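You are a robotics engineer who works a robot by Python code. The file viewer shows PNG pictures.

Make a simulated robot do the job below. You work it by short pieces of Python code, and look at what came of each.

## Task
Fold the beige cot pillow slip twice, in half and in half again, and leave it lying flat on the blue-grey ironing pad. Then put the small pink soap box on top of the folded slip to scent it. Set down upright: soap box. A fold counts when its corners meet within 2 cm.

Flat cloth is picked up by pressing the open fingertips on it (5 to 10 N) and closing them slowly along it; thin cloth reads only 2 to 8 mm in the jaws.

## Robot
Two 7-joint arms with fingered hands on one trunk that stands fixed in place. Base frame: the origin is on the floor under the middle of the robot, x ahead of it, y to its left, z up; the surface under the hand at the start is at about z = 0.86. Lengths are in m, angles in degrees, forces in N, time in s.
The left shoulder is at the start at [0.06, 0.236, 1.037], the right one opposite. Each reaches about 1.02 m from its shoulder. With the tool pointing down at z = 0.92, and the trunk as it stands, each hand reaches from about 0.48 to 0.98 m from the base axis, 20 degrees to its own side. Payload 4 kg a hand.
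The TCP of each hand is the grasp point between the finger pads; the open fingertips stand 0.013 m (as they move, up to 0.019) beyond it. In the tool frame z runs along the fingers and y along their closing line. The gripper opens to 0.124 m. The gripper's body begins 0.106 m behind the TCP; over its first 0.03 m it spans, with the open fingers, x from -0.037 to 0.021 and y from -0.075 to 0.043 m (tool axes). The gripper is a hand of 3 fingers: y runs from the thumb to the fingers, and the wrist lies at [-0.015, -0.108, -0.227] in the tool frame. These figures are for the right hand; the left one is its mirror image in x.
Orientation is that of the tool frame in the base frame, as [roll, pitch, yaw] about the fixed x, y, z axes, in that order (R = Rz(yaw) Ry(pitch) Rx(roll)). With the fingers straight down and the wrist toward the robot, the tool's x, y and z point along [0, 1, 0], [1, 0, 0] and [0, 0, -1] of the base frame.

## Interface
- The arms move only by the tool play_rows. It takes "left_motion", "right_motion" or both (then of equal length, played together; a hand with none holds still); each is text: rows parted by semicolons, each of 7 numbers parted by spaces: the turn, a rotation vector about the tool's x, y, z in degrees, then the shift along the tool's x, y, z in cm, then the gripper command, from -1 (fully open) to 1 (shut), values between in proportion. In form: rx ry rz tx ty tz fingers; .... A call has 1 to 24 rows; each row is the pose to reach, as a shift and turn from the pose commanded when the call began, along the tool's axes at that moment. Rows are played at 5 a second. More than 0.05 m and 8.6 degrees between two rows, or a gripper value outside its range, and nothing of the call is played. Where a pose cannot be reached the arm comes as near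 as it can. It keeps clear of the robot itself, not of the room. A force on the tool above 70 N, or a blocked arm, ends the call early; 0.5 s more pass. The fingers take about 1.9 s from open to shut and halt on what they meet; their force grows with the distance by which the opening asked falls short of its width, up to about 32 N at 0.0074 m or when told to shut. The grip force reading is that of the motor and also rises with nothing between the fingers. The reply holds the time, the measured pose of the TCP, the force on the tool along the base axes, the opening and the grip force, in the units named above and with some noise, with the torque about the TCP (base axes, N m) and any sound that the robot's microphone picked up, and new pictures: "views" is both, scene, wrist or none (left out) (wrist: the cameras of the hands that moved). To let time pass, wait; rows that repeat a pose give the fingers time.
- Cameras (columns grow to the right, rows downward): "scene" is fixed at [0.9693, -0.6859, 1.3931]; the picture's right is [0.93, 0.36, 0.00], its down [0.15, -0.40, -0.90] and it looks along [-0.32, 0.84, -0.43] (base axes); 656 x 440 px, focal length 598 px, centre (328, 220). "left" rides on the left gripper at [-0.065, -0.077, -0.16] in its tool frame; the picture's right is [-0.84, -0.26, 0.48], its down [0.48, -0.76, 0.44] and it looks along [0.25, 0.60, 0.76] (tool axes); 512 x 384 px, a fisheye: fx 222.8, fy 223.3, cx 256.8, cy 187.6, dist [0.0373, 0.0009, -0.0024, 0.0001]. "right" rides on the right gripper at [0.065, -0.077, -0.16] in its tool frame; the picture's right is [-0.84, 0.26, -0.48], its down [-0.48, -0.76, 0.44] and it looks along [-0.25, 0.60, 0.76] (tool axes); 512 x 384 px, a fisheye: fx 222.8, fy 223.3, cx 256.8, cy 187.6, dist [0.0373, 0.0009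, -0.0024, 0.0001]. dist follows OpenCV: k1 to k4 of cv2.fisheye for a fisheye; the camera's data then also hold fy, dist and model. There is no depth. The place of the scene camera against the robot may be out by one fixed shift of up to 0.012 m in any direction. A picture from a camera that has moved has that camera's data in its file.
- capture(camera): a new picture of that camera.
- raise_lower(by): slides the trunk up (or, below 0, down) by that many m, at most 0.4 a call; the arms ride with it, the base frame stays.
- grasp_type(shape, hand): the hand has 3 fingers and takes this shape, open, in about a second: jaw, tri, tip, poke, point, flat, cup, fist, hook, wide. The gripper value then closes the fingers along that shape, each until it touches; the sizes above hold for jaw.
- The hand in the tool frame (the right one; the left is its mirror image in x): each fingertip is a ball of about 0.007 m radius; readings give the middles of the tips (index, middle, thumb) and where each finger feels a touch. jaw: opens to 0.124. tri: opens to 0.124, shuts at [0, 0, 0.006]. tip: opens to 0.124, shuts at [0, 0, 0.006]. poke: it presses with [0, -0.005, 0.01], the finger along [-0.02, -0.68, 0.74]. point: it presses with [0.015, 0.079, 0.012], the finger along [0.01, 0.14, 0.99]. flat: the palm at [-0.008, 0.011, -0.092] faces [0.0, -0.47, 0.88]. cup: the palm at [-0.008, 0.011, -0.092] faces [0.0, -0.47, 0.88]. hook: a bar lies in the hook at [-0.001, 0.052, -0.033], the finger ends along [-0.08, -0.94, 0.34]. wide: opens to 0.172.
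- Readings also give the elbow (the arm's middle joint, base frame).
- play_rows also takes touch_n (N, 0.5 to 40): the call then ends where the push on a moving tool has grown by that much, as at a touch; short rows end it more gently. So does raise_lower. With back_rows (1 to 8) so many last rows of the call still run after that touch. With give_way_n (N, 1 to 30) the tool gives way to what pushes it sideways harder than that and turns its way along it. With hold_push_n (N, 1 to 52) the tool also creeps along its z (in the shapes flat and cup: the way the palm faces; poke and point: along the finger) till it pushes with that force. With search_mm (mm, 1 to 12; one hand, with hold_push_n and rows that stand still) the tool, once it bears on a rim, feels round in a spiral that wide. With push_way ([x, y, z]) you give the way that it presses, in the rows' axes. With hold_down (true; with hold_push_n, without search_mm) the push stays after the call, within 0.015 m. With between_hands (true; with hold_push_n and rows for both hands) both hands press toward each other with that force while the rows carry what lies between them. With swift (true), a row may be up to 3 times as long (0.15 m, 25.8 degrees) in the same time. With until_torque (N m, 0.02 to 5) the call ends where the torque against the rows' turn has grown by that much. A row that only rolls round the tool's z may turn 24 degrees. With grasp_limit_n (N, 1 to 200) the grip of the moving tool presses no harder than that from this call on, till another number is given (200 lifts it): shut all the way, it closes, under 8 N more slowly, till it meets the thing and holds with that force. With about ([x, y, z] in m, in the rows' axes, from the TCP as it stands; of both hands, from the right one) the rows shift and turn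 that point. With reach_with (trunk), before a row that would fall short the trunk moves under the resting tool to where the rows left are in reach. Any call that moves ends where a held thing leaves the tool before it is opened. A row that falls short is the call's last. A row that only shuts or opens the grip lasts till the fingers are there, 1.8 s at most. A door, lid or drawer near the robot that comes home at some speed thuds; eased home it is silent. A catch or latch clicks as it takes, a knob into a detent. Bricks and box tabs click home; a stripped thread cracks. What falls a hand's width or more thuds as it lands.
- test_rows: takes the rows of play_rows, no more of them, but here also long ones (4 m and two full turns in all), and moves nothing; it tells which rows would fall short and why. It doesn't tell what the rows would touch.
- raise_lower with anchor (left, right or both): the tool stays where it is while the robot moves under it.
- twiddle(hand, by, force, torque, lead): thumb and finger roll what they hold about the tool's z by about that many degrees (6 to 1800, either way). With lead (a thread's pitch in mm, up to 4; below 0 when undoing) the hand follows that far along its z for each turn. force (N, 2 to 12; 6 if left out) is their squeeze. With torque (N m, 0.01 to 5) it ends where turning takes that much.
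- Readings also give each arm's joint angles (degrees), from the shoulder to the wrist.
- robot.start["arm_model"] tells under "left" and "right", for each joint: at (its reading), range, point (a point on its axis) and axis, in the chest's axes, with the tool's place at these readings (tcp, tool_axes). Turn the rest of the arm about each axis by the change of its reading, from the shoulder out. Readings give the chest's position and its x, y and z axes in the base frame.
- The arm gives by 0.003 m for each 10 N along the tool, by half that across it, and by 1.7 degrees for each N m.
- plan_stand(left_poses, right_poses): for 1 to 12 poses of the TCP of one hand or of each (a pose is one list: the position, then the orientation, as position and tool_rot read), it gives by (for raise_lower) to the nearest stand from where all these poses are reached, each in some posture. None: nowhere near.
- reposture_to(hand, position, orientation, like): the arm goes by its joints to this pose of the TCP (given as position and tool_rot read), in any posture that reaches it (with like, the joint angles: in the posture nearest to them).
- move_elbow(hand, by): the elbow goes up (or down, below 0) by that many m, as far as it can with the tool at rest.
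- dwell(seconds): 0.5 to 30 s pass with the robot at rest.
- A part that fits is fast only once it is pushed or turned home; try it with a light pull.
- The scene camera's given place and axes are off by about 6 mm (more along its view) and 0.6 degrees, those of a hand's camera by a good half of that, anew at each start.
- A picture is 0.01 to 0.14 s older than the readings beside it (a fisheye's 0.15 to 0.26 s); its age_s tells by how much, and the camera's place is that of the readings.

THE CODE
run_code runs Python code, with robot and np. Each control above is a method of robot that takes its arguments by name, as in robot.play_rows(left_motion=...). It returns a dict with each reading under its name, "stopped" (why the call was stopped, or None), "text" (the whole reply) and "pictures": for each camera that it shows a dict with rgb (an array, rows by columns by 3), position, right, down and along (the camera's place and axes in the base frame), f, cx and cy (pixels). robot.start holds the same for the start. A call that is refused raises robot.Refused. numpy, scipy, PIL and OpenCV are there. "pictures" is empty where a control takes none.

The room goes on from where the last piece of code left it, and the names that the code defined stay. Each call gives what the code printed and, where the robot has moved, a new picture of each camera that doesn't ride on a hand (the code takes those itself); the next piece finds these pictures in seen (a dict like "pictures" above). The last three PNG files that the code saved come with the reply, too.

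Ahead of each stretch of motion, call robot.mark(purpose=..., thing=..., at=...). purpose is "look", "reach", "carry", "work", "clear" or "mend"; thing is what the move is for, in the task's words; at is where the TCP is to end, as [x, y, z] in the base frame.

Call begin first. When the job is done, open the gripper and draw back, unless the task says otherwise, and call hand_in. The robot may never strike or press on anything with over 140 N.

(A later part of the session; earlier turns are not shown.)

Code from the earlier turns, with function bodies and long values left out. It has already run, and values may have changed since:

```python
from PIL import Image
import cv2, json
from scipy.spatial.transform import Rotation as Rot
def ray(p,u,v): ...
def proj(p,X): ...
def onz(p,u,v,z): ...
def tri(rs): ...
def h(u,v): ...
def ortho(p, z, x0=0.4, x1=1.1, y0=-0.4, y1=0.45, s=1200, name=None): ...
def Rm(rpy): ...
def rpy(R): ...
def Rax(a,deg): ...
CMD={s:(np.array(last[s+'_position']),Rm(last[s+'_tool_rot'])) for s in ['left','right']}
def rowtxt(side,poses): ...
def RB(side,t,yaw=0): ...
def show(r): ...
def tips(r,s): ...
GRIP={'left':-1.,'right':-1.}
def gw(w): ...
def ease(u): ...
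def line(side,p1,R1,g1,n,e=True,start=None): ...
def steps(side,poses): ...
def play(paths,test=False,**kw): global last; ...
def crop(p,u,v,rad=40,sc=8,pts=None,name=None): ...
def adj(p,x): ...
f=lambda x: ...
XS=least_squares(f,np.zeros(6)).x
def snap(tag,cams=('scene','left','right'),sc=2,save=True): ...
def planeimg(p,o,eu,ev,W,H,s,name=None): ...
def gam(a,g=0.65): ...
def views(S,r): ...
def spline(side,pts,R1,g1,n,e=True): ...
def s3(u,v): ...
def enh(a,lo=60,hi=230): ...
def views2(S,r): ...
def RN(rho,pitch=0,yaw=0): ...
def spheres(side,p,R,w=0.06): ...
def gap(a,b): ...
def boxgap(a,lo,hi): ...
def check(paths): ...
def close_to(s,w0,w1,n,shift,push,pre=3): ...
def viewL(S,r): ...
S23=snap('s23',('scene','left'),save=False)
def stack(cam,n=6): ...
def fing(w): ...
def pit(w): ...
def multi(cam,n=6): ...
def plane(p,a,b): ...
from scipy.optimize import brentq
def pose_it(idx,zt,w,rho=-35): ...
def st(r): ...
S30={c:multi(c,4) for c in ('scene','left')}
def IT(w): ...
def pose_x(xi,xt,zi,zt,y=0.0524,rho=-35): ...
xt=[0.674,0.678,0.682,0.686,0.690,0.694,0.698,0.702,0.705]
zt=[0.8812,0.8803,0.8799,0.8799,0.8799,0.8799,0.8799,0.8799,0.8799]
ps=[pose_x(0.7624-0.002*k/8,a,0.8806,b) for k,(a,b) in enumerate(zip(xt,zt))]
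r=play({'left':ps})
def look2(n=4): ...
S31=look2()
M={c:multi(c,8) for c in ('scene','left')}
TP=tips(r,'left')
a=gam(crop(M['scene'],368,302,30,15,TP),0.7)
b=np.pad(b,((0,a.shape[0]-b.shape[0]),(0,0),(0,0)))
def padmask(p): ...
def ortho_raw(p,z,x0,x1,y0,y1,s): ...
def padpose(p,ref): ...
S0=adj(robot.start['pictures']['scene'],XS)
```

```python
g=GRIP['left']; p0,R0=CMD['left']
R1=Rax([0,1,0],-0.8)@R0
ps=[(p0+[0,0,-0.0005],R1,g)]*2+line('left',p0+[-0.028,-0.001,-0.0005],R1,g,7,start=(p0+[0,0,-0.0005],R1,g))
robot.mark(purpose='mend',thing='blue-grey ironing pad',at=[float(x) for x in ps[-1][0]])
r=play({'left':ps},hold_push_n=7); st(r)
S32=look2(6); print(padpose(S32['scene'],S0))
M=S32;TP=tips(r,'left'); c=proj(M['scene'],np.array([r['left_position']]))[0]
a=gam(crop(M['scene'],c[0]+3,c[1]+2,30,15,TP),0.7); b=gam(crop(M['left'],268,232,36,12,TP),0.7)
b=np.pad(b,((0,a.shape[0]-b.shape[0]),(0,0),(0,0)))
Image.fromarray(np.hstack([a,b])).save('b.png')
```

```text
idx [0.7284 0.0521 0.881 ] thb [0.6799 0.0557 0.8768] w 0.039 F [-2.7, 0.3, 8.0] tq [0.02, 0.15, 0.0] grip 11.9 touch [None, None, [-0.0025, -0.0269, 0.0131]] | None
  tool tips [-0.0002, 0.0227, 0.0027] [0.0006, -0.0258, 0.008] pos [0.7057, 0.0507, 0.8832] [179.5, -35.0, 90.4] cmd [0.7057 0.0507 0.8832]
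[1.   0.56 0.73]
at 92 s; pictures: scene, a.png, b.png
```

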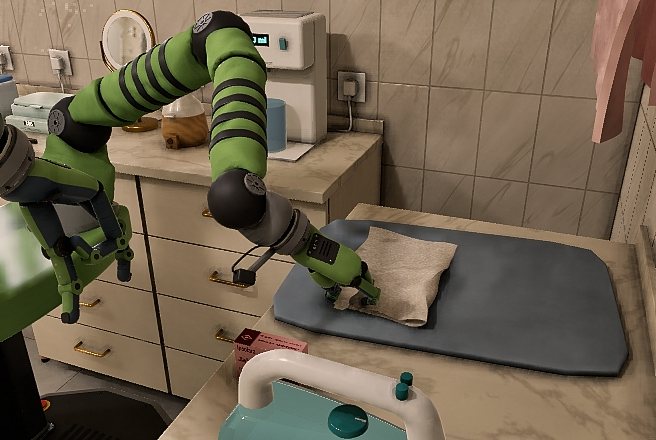

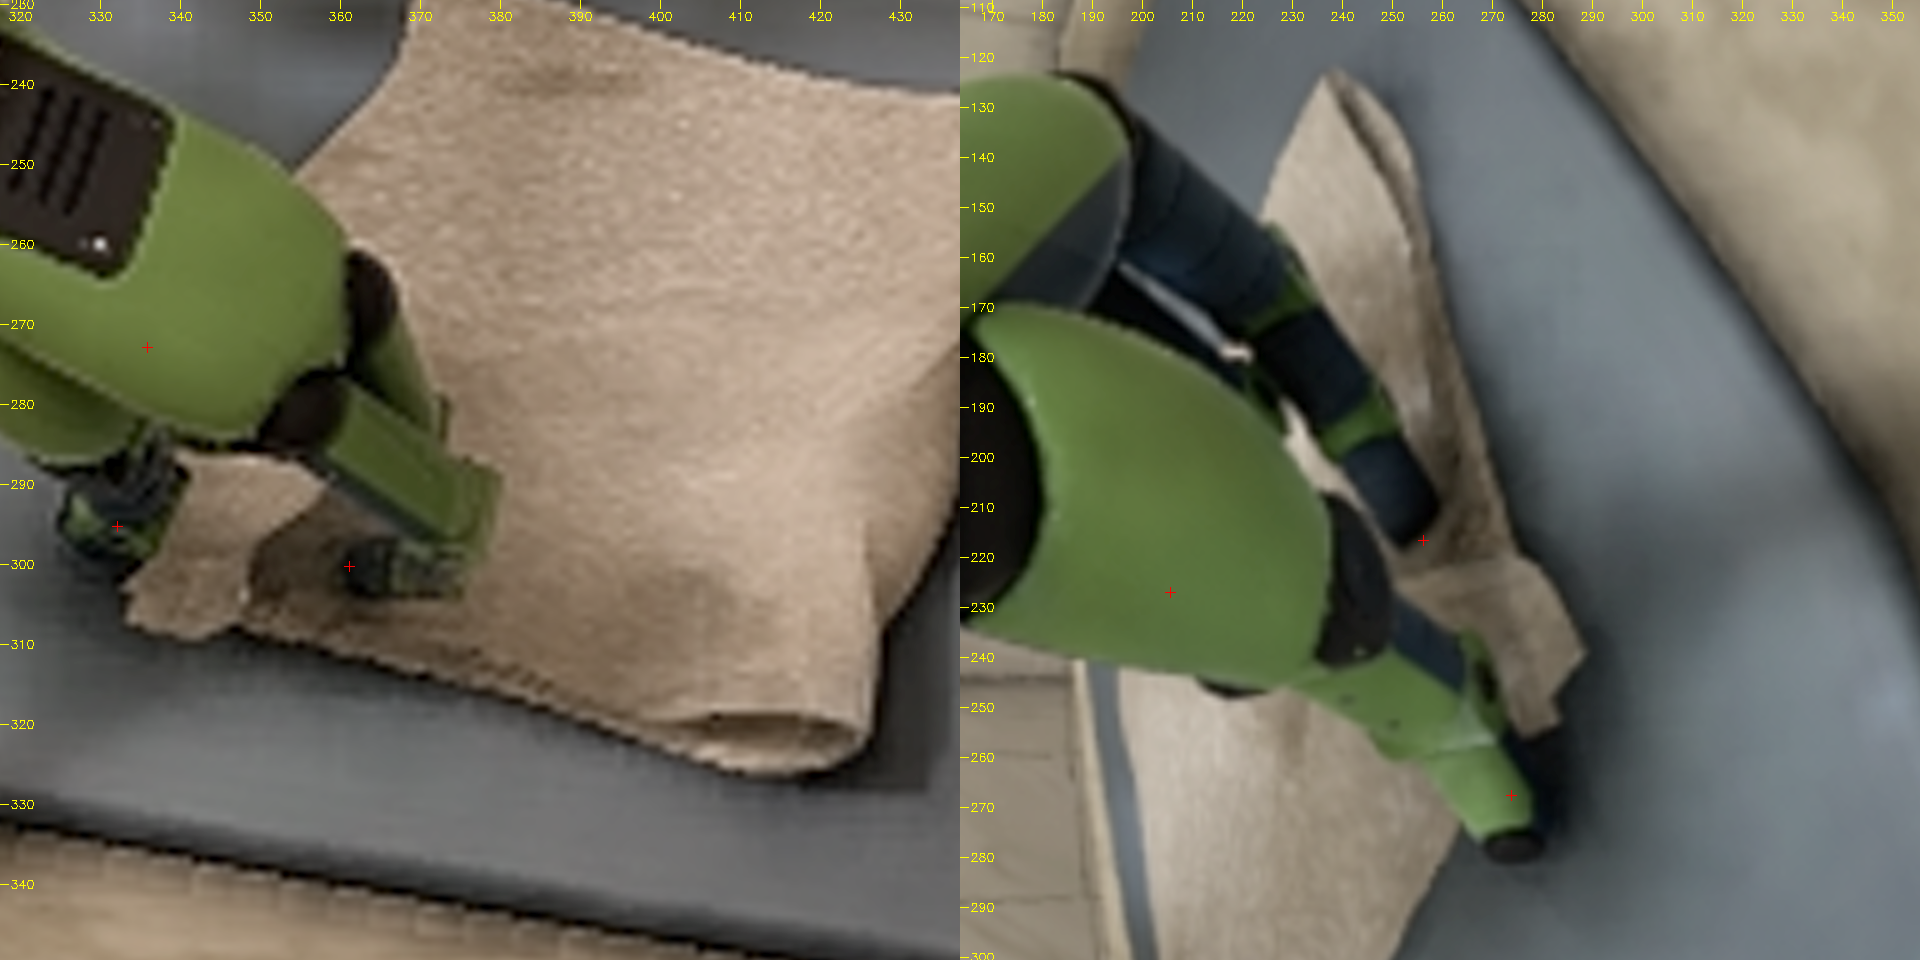

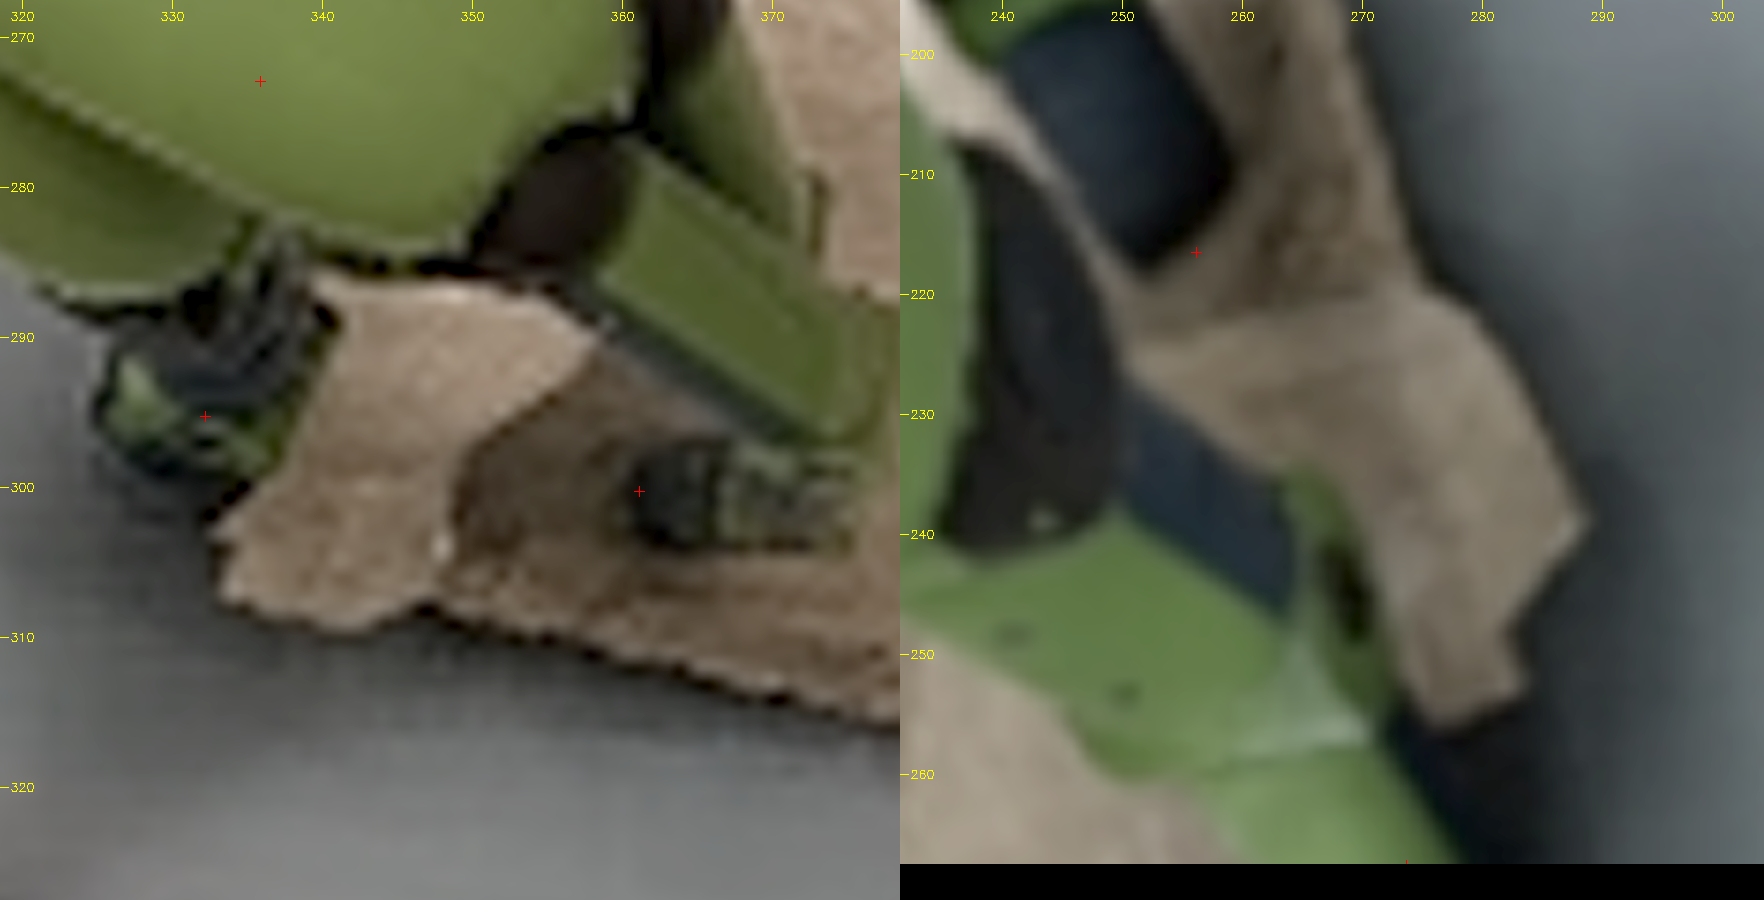

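```python
print(r['text'])
q=robot.capture(camera='left'); print(q.keys()); print(q['text'])
a=ortho(S32['left'],0.875,0.64,0.86,0.0,0.2,4000); b=ortho(S32['scene'],0.875,0.64,0.86,0.0,0.2,4000)
Image.fromarray(gam(np.hstack([a,b]),0.8)).save('o.png')
```

```text
time_s: 90.9
left_position: [0.7057, 0.0507, 0.8832]
left_tool_rot: [179.5, -35.0, 90.4]
left_contact_force: [-2.7, 0.3, 8.0]
left_torque: [0.02, 0.15, 0.0]
left_width: 0.039
left_grasp_force: 11.9
left_shape: tip
left_fingertips: [[-0.0002, 0.0227, 0.0027], [0.009, -0.0067, -0.0622], [0.0006, -0.0258, 0.008]]
left_touch: [-, -, [-0.0025, -0.0269, 0.0131]]
left_joint angles: [-7.7, 60.0, 33.2, 86.2, 77.9, -80.9, -112.1]
left_elbow: [0.4173, 0.2275, 1.2202]
right_position: [0.5509, -0.2806, 1.0562]
right_tool_rot: [179.9, 15.4, 179.7]
right_contact_force: [-0.2, 0.6, 0.4]
right_torque: [0.03, 0.01, 0.01]
right_width: 0.0647
right_grasp_force: 0.0
right_shape: tip
right_fingertips: [[-0.0001, 0.0386, 0.0045], [-0.0082, -0.0089, -0.0573], [0.0009, -0.0404, 0.0069]]
right_joint angles: [-32.4, 9.8, -44.9, 105.8, -149.3, -61.5, 57.7]
right_elbow: [0.1559, -0.3412, 1.4091]
left joints allow a turn about the tool's z of: [50.0, -90.0]
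trunk travel left (down, up): [-0.401, 0.189]
chest position: [0.0023, -0.0005, 1.0374]
chest axes: [[1.0, 0.0, -0.0018], [0.0, 1.0, 0.0008], [0.0018, -0.0008, 1.0]]
dict_keys(['stopped', 'text', 'taken', 'pictures'])
taken
at 92 s; pictures: o.png
```

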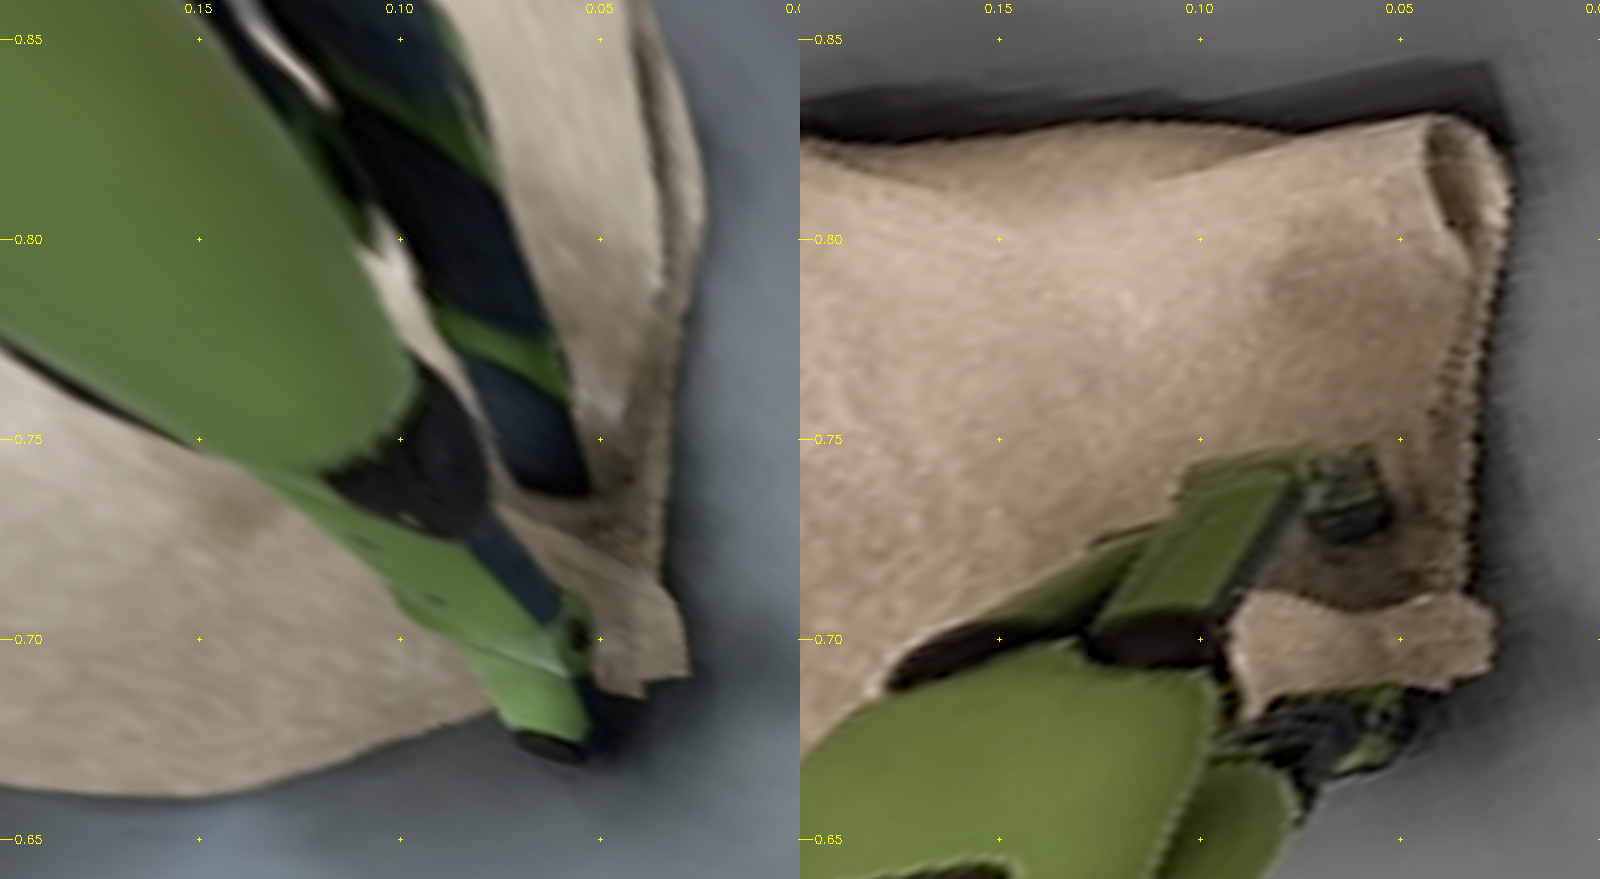

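```python
p0,R0=CMD['left']; I,T=IT(0.041); print(np.round(p0+R0@I,4),np.round(p0+R0@T,4))
xi0=(p0+R0@I)[0]; xt0=(p0+R0@T)[0]; y0=(p0+R0@I)[1]
ps=[pose_x(xi0,xt0,0.8797,0.8795,y0),pose_x(xi0,xt0,0.8797,0.8808,y0)]
for u in (0.15,0.4,0.7,0.92,1,1): ps.append(pose_x(xi0+(0.7445-xi0)*u,xt0,0.8797,0.8808,y0))
robot.mark(purpose='reach',thing='beige cot pillow slip',at=[float(x) for x in ps[-1][0]])
r=play({'left':ps},hold_push_n=2.5); st(r); Rc=ps[-1][1]; pc=ps[-1][0]; print(np.round(pc,4),np.round(Rot.from_matrix(Rc).as_euler('xyz',degrees=True),1))
def look3(n=6):
    S=look2(n); print('pad',padpose(S['scene'],S0))
    TP=tips(r,'left'); c=proj(S['scene'],np.array([r['left_position']]))[0]
    a=gam(crop(S['scene'],c[0]+3,c[1]+2,30,15,TP),0.7); b=gam(crop(S['left'],268,232,36,12,TP),0.7)
    b=np.pad(b,((0,a.shape[0]-b.shape[0]),(0,0),(0,0)))
    Image.fromarray(np.hstack([a,b])).save('b.png'); return S
S33=look3()
```

```text
[0.7327 0.0535 0.8792] [0.6772 0.0555 0.8774]
idx [0.7452 0.0521 0.8805] thb [0.6765 0.0526 0.8814] w 0.0551 F [-1.7, -0.6, 3.9] tq [0.07, -0.15, 0.01] grip 0.0 touch [[-0.0035, 0.036, 0.0134], None, None] | None
  tool tips [0.0, 0.0352, 0.0049] [-0.0008, -0.0335, 0.0065] pos [0.7102, 0.0494, 0.8859] [-177.3, -35.2, 88.2] cmd [0.7102 0.0494 0.8859]
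[0.7118 0.0507 0.885 ] [-177.6  -35.    88.6]
pad [1.03 0.56 0.8 ]
at 94 s; pictures: scene, a.png, b.png
```

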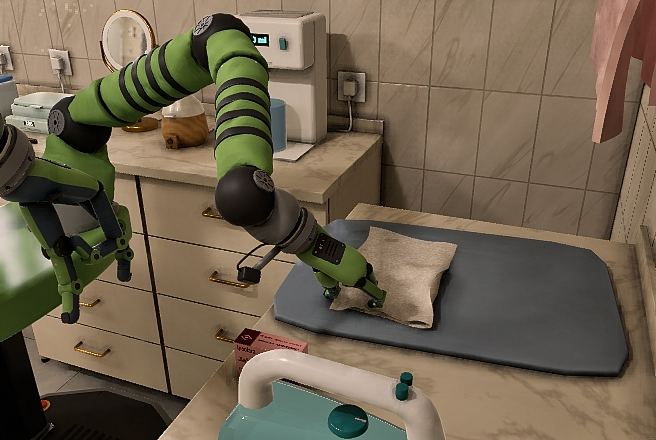

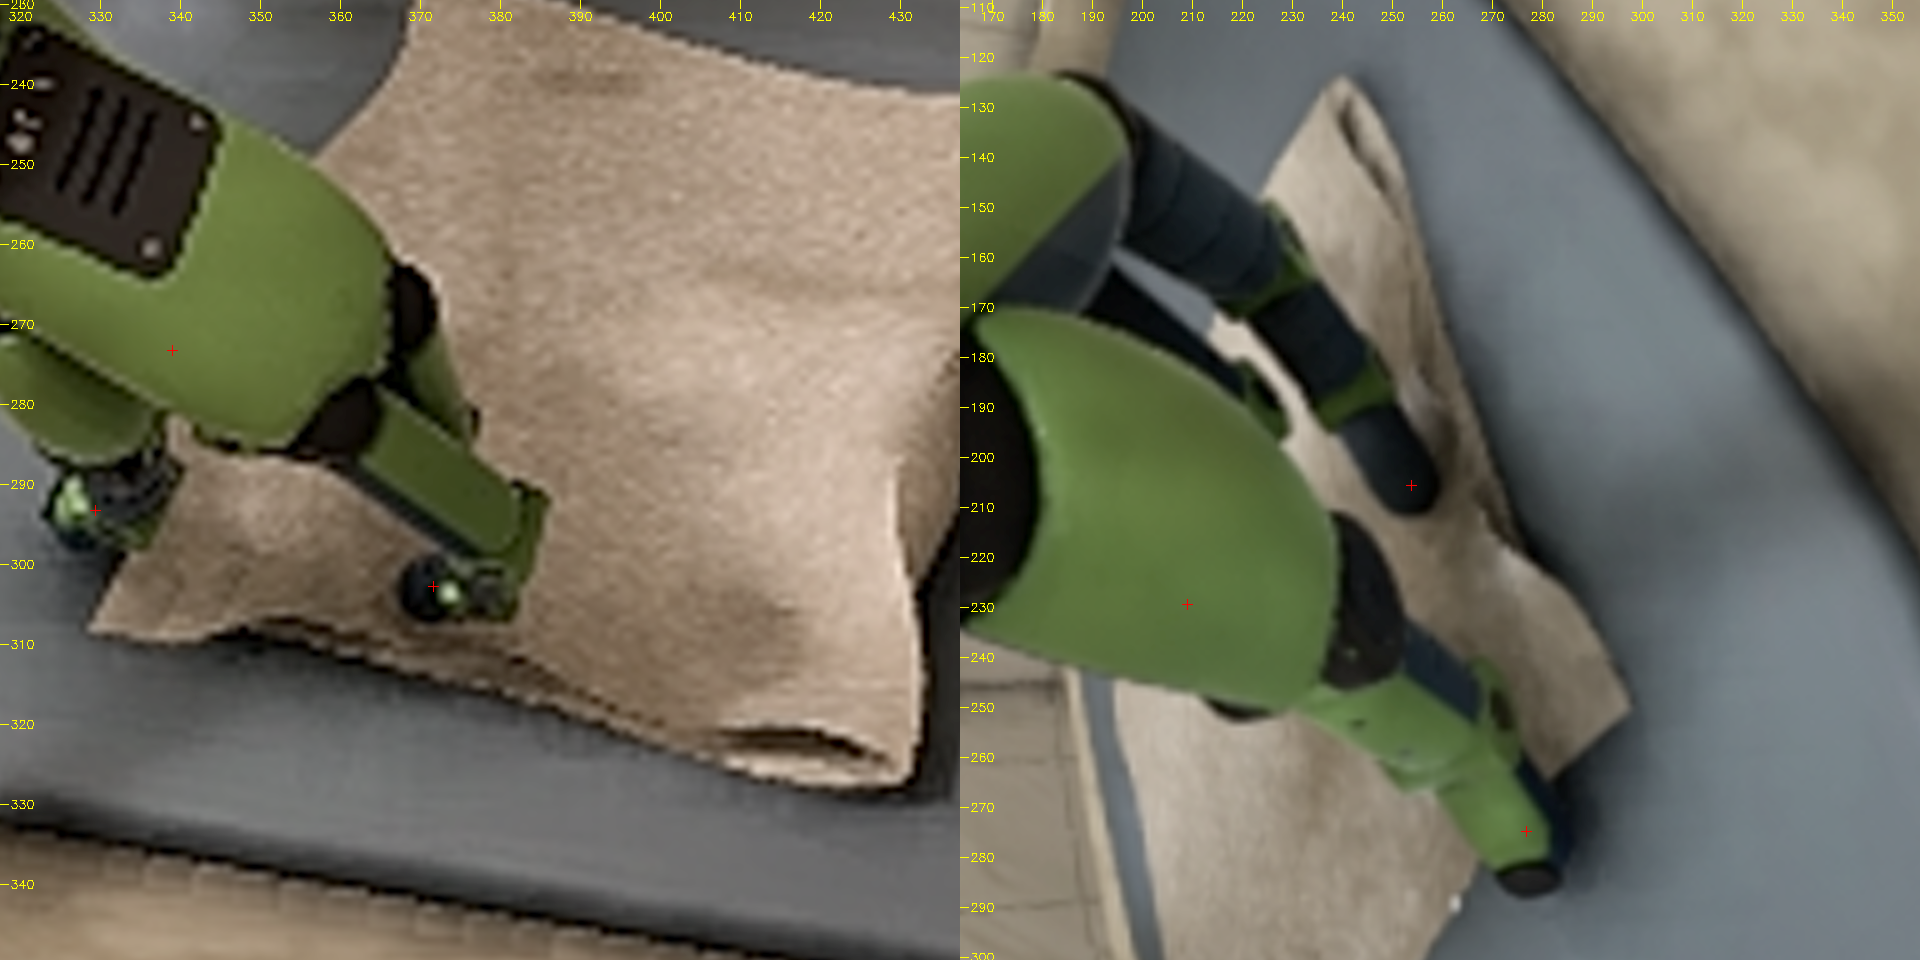

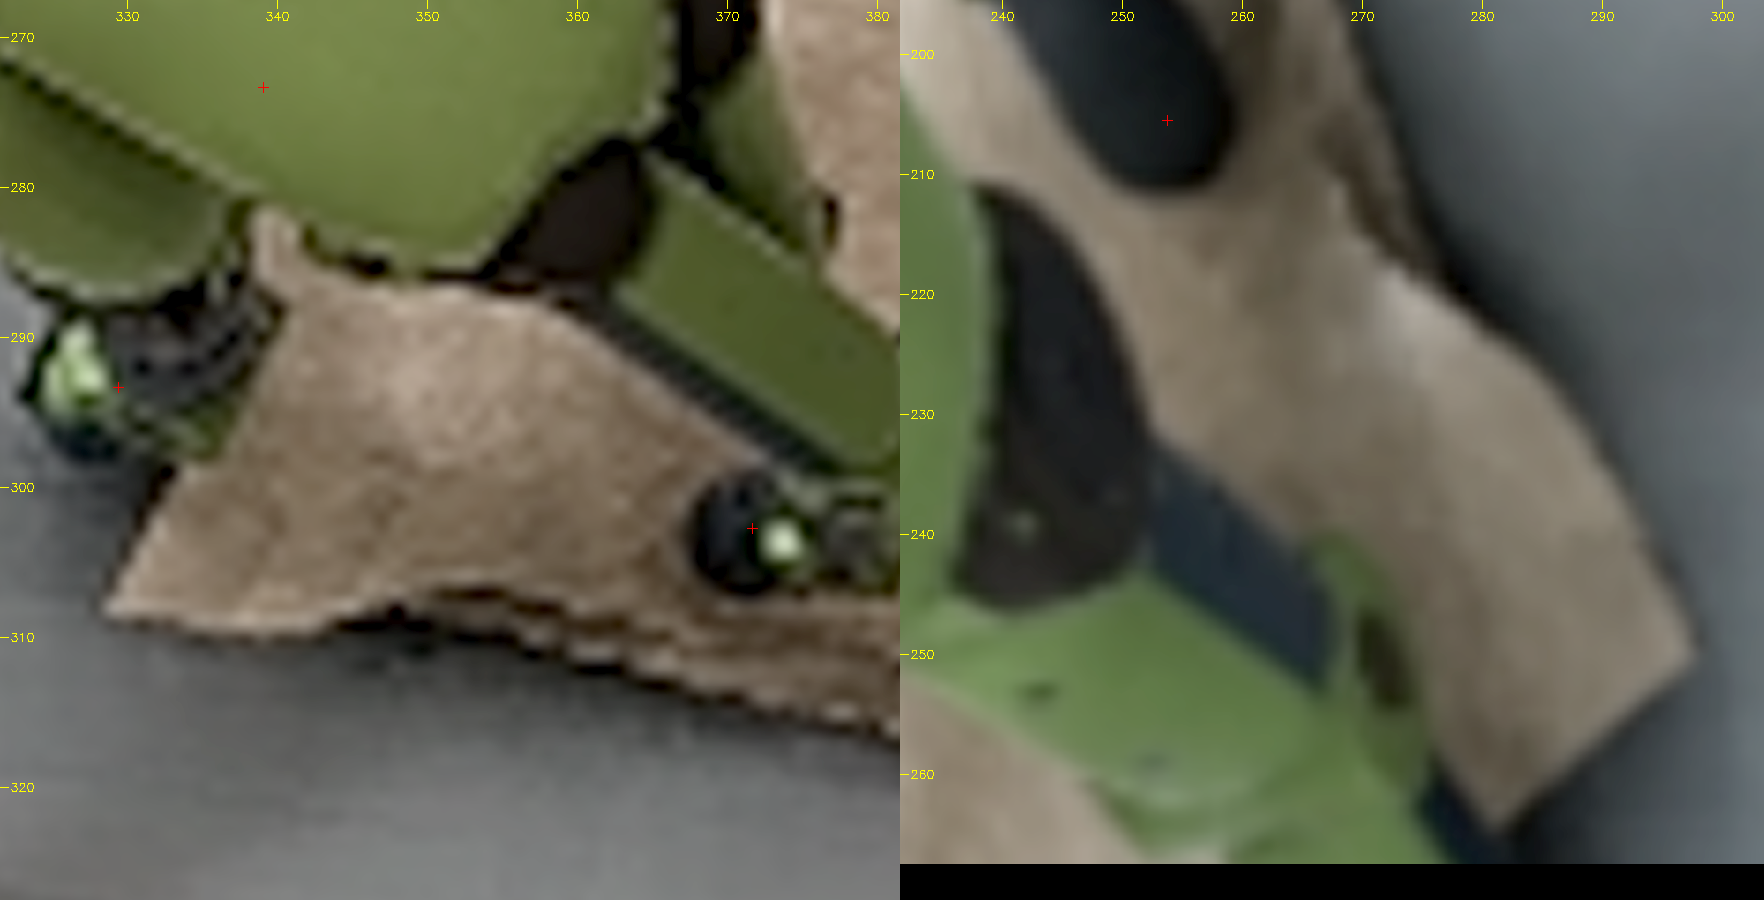

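```python
def rel_rows(xi,xt,dl,xi_0,xt_0,dl0):
    # poses relative to CMD that move index/thumb x as given and keep the index height
    pa,Ra,_=pose_x(xi_0,xt_0,0.88,0.88+dl0); p0,R0=CMD['left']; out=[]
    for a,b,d in zip(xi,xt,dl):
        p,R,g=pose_x(a,b,0.88,0.88+d); out.append((p0+(p-pa),R@Ra.T@R0,g))
    return out
xt_=[0.6772,0.6772,0.680,0.684,0.688,0.692,0.696,0.699,0.701]
ps=rel_rows([0.7445]*9,xt_,[0.0011]*9,0.7445,0.6772,0.0011)
robot.mark(purpose='reach',thing='beige cot pillow slip',at=[float(x) for x in ps[-1][0]])
r=play({'left':ps},hold_push_n=8); st(r)
S34=look3()
```

```text
idx [0.7323 0.0516 0.8795] thb [0.6983 0.0566 0.8777] w 0.028 F [-4.1, -1.2, 8.6] tq [0.02, 0.13, 0.08] grip 5.2 touch [[-0.0048, 0.0093, 0.0102], None, [-0.0037, -0.0234, 0.0131]] | None
  tool tips [-0.0013, 0.0103, 0.0021] [0.0005, -0.0236, 0.008] pos [0.7222, 0.0515, 0.8826] [-176.0, -34.8, 87.5] cmd [0.7222 0.0515 0.8826]
pad [1.87 0.83 1.06]
at 97 s; pictures: scene, a.png, b.png
```

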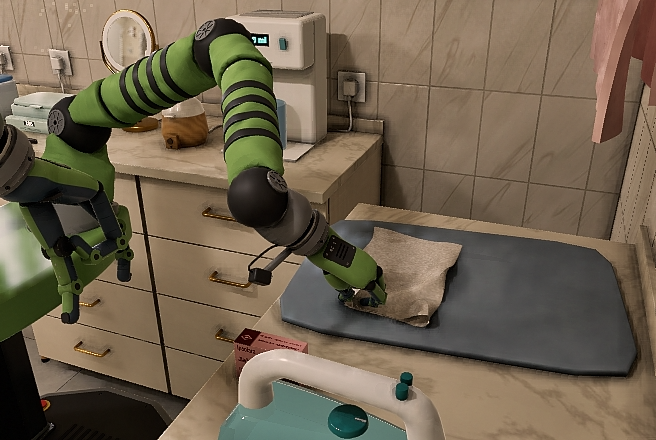

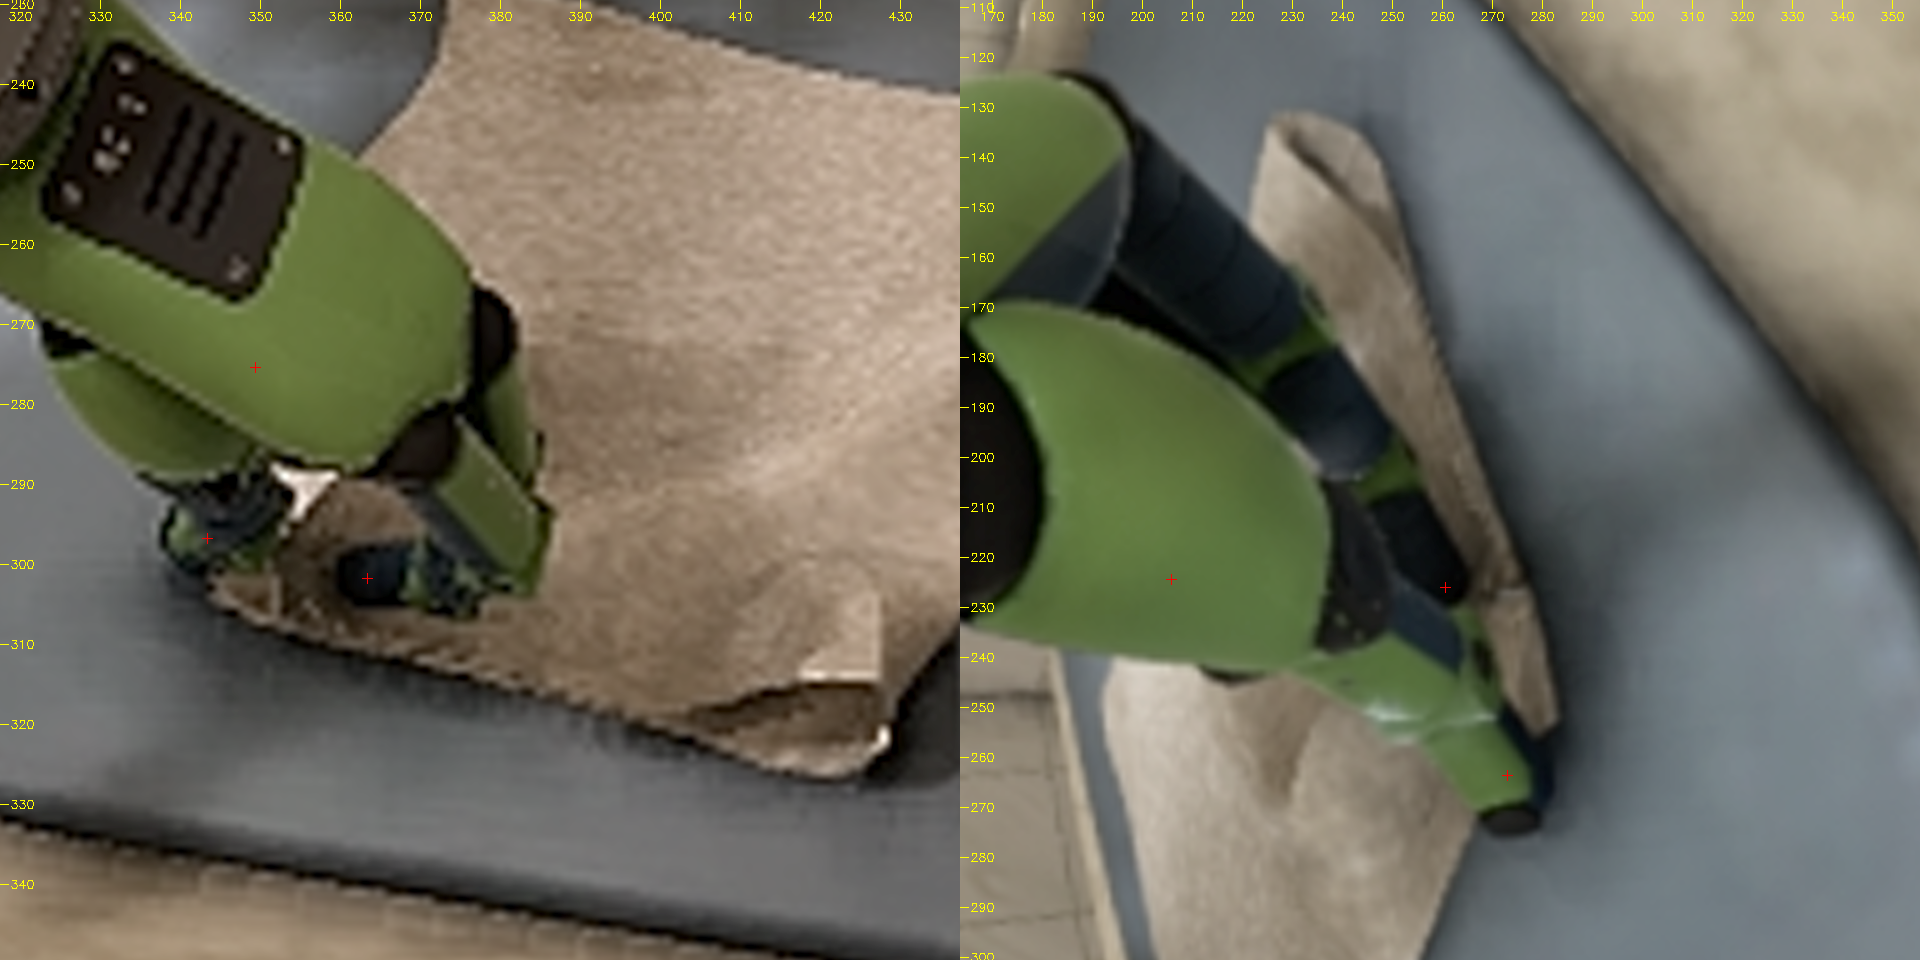

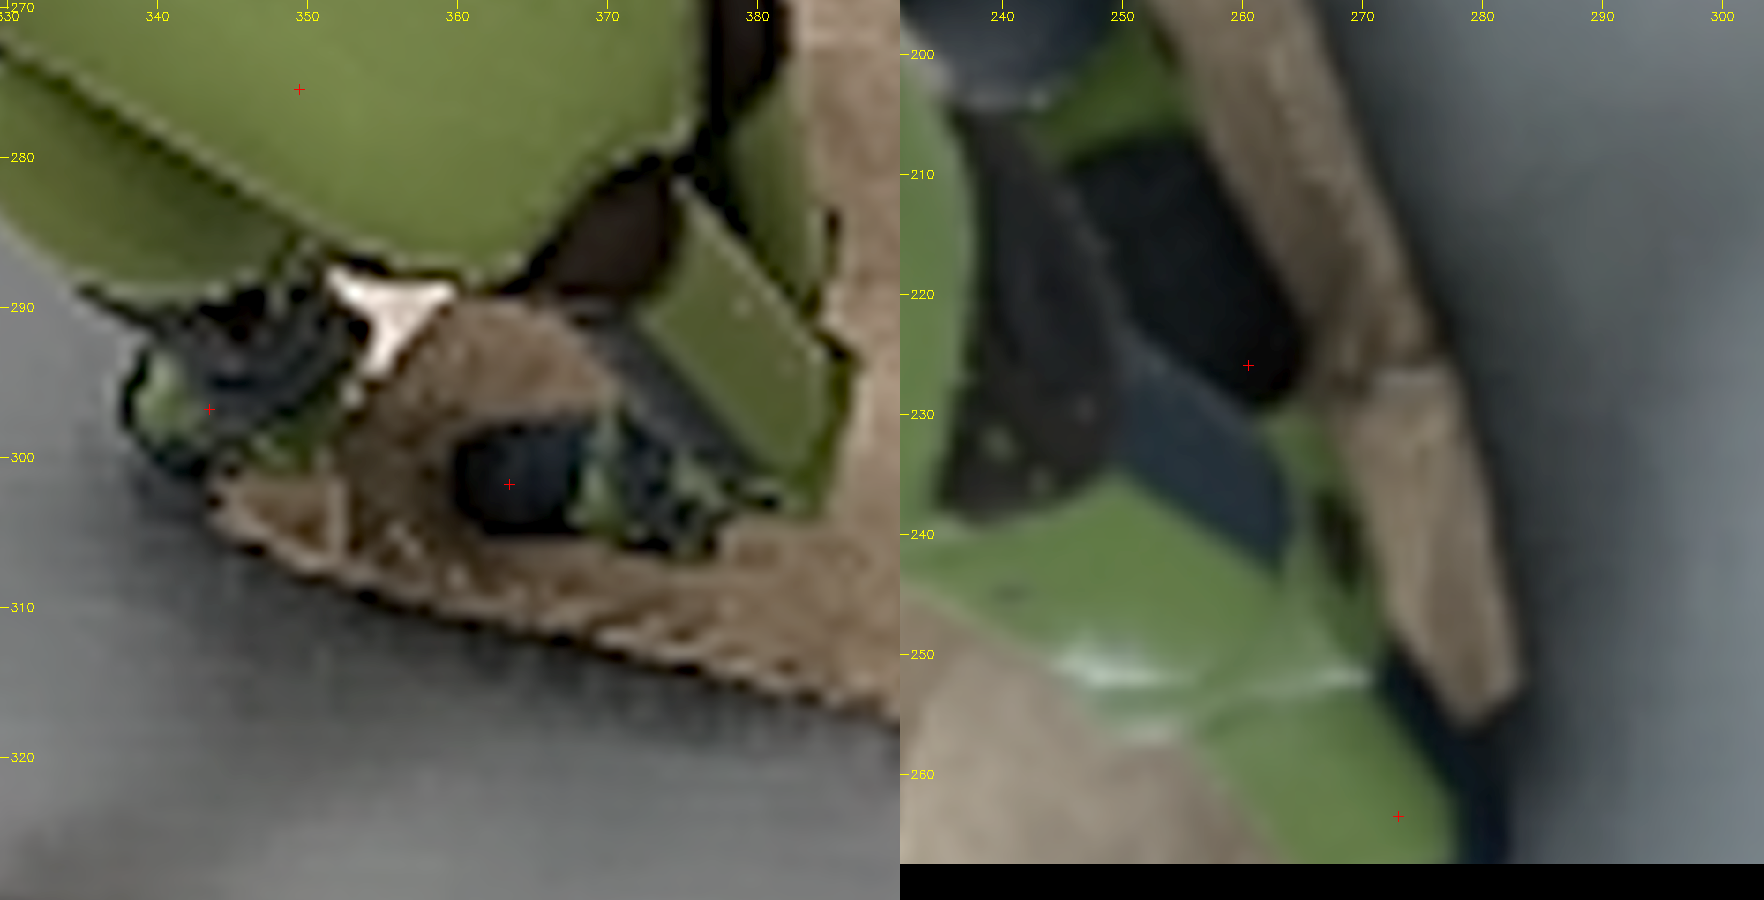

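```python
p0,R0=CMD['left']; I,T=IT(0.029); print(np.round(p0+R0@I,4),np.round(p0+R0@T,4))
xi0=(p0+R0@I)[0]; xt0=(p0+R0@T)[0]; y0=0.053
ps=[pose_x(xi0,xt0-0.001,0.8785,0.8800,y0),pose_x(xi0,xt0-0.002,0.8790,0.8812,y0)]
for u in (0.1,0.28,0.5,0.72,0.9,1,1): ps.append(pose_x(xi0+(0.774-xi0)*u,xt0-0.002-0.004*u,0.8792,0.8814,y0))
robot.mark(purpose='mend',thing='beige cot pillow slip',at=[float(x) for x in ps[-1][0]])
r=play({'left':ps},hold_push_n=1.8); st(r); Rc=ps[-1][1]; pc=ps[-1][0]; print(np.round(pc,4),np.round(Rot.from_matrix(Rc).as_euler('xyz',degrees=True),1))
S35=look3()
a=ortho(S35['left'],0.875,0.64,0.86,0.0,0.2,4000); b=ortho(S35['scene'],0.875,0.64,0.86,0.0,0.2,4000)
Image.fromarray(gam(np.hstack([a,b]),0.8)).save('o.png')
```

```text
[0.7429 0.0541 0.8774] [0.6994 0.0565 0.8783]
idx [0.7796 0.0517 0.8804] thb [0.6941 0.0516 0.8825] w 0.0718 F [0.5, 0.3, 5.0] tq [0.03, -0.27, -0.02] grip 0.1 touch [[-0.0032, 0.0466, 0.0139], None, None] | None
  tool tips [0.0002, 0.0443, 0.0053] [-0.0004, -0.0412, 0.0063] pos [0.7355, 0.0484, 0.8863] [-177.3, -35.2, 88.6] cmd [0.7355 0.0484 0.8863]
[0.7347 0.0502 0.8848] [-177.4  -35.    88.5]
pad [1.92 0.85 1.22]
at 100 s; pictures: scene, a.png, b.png, o.png
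```

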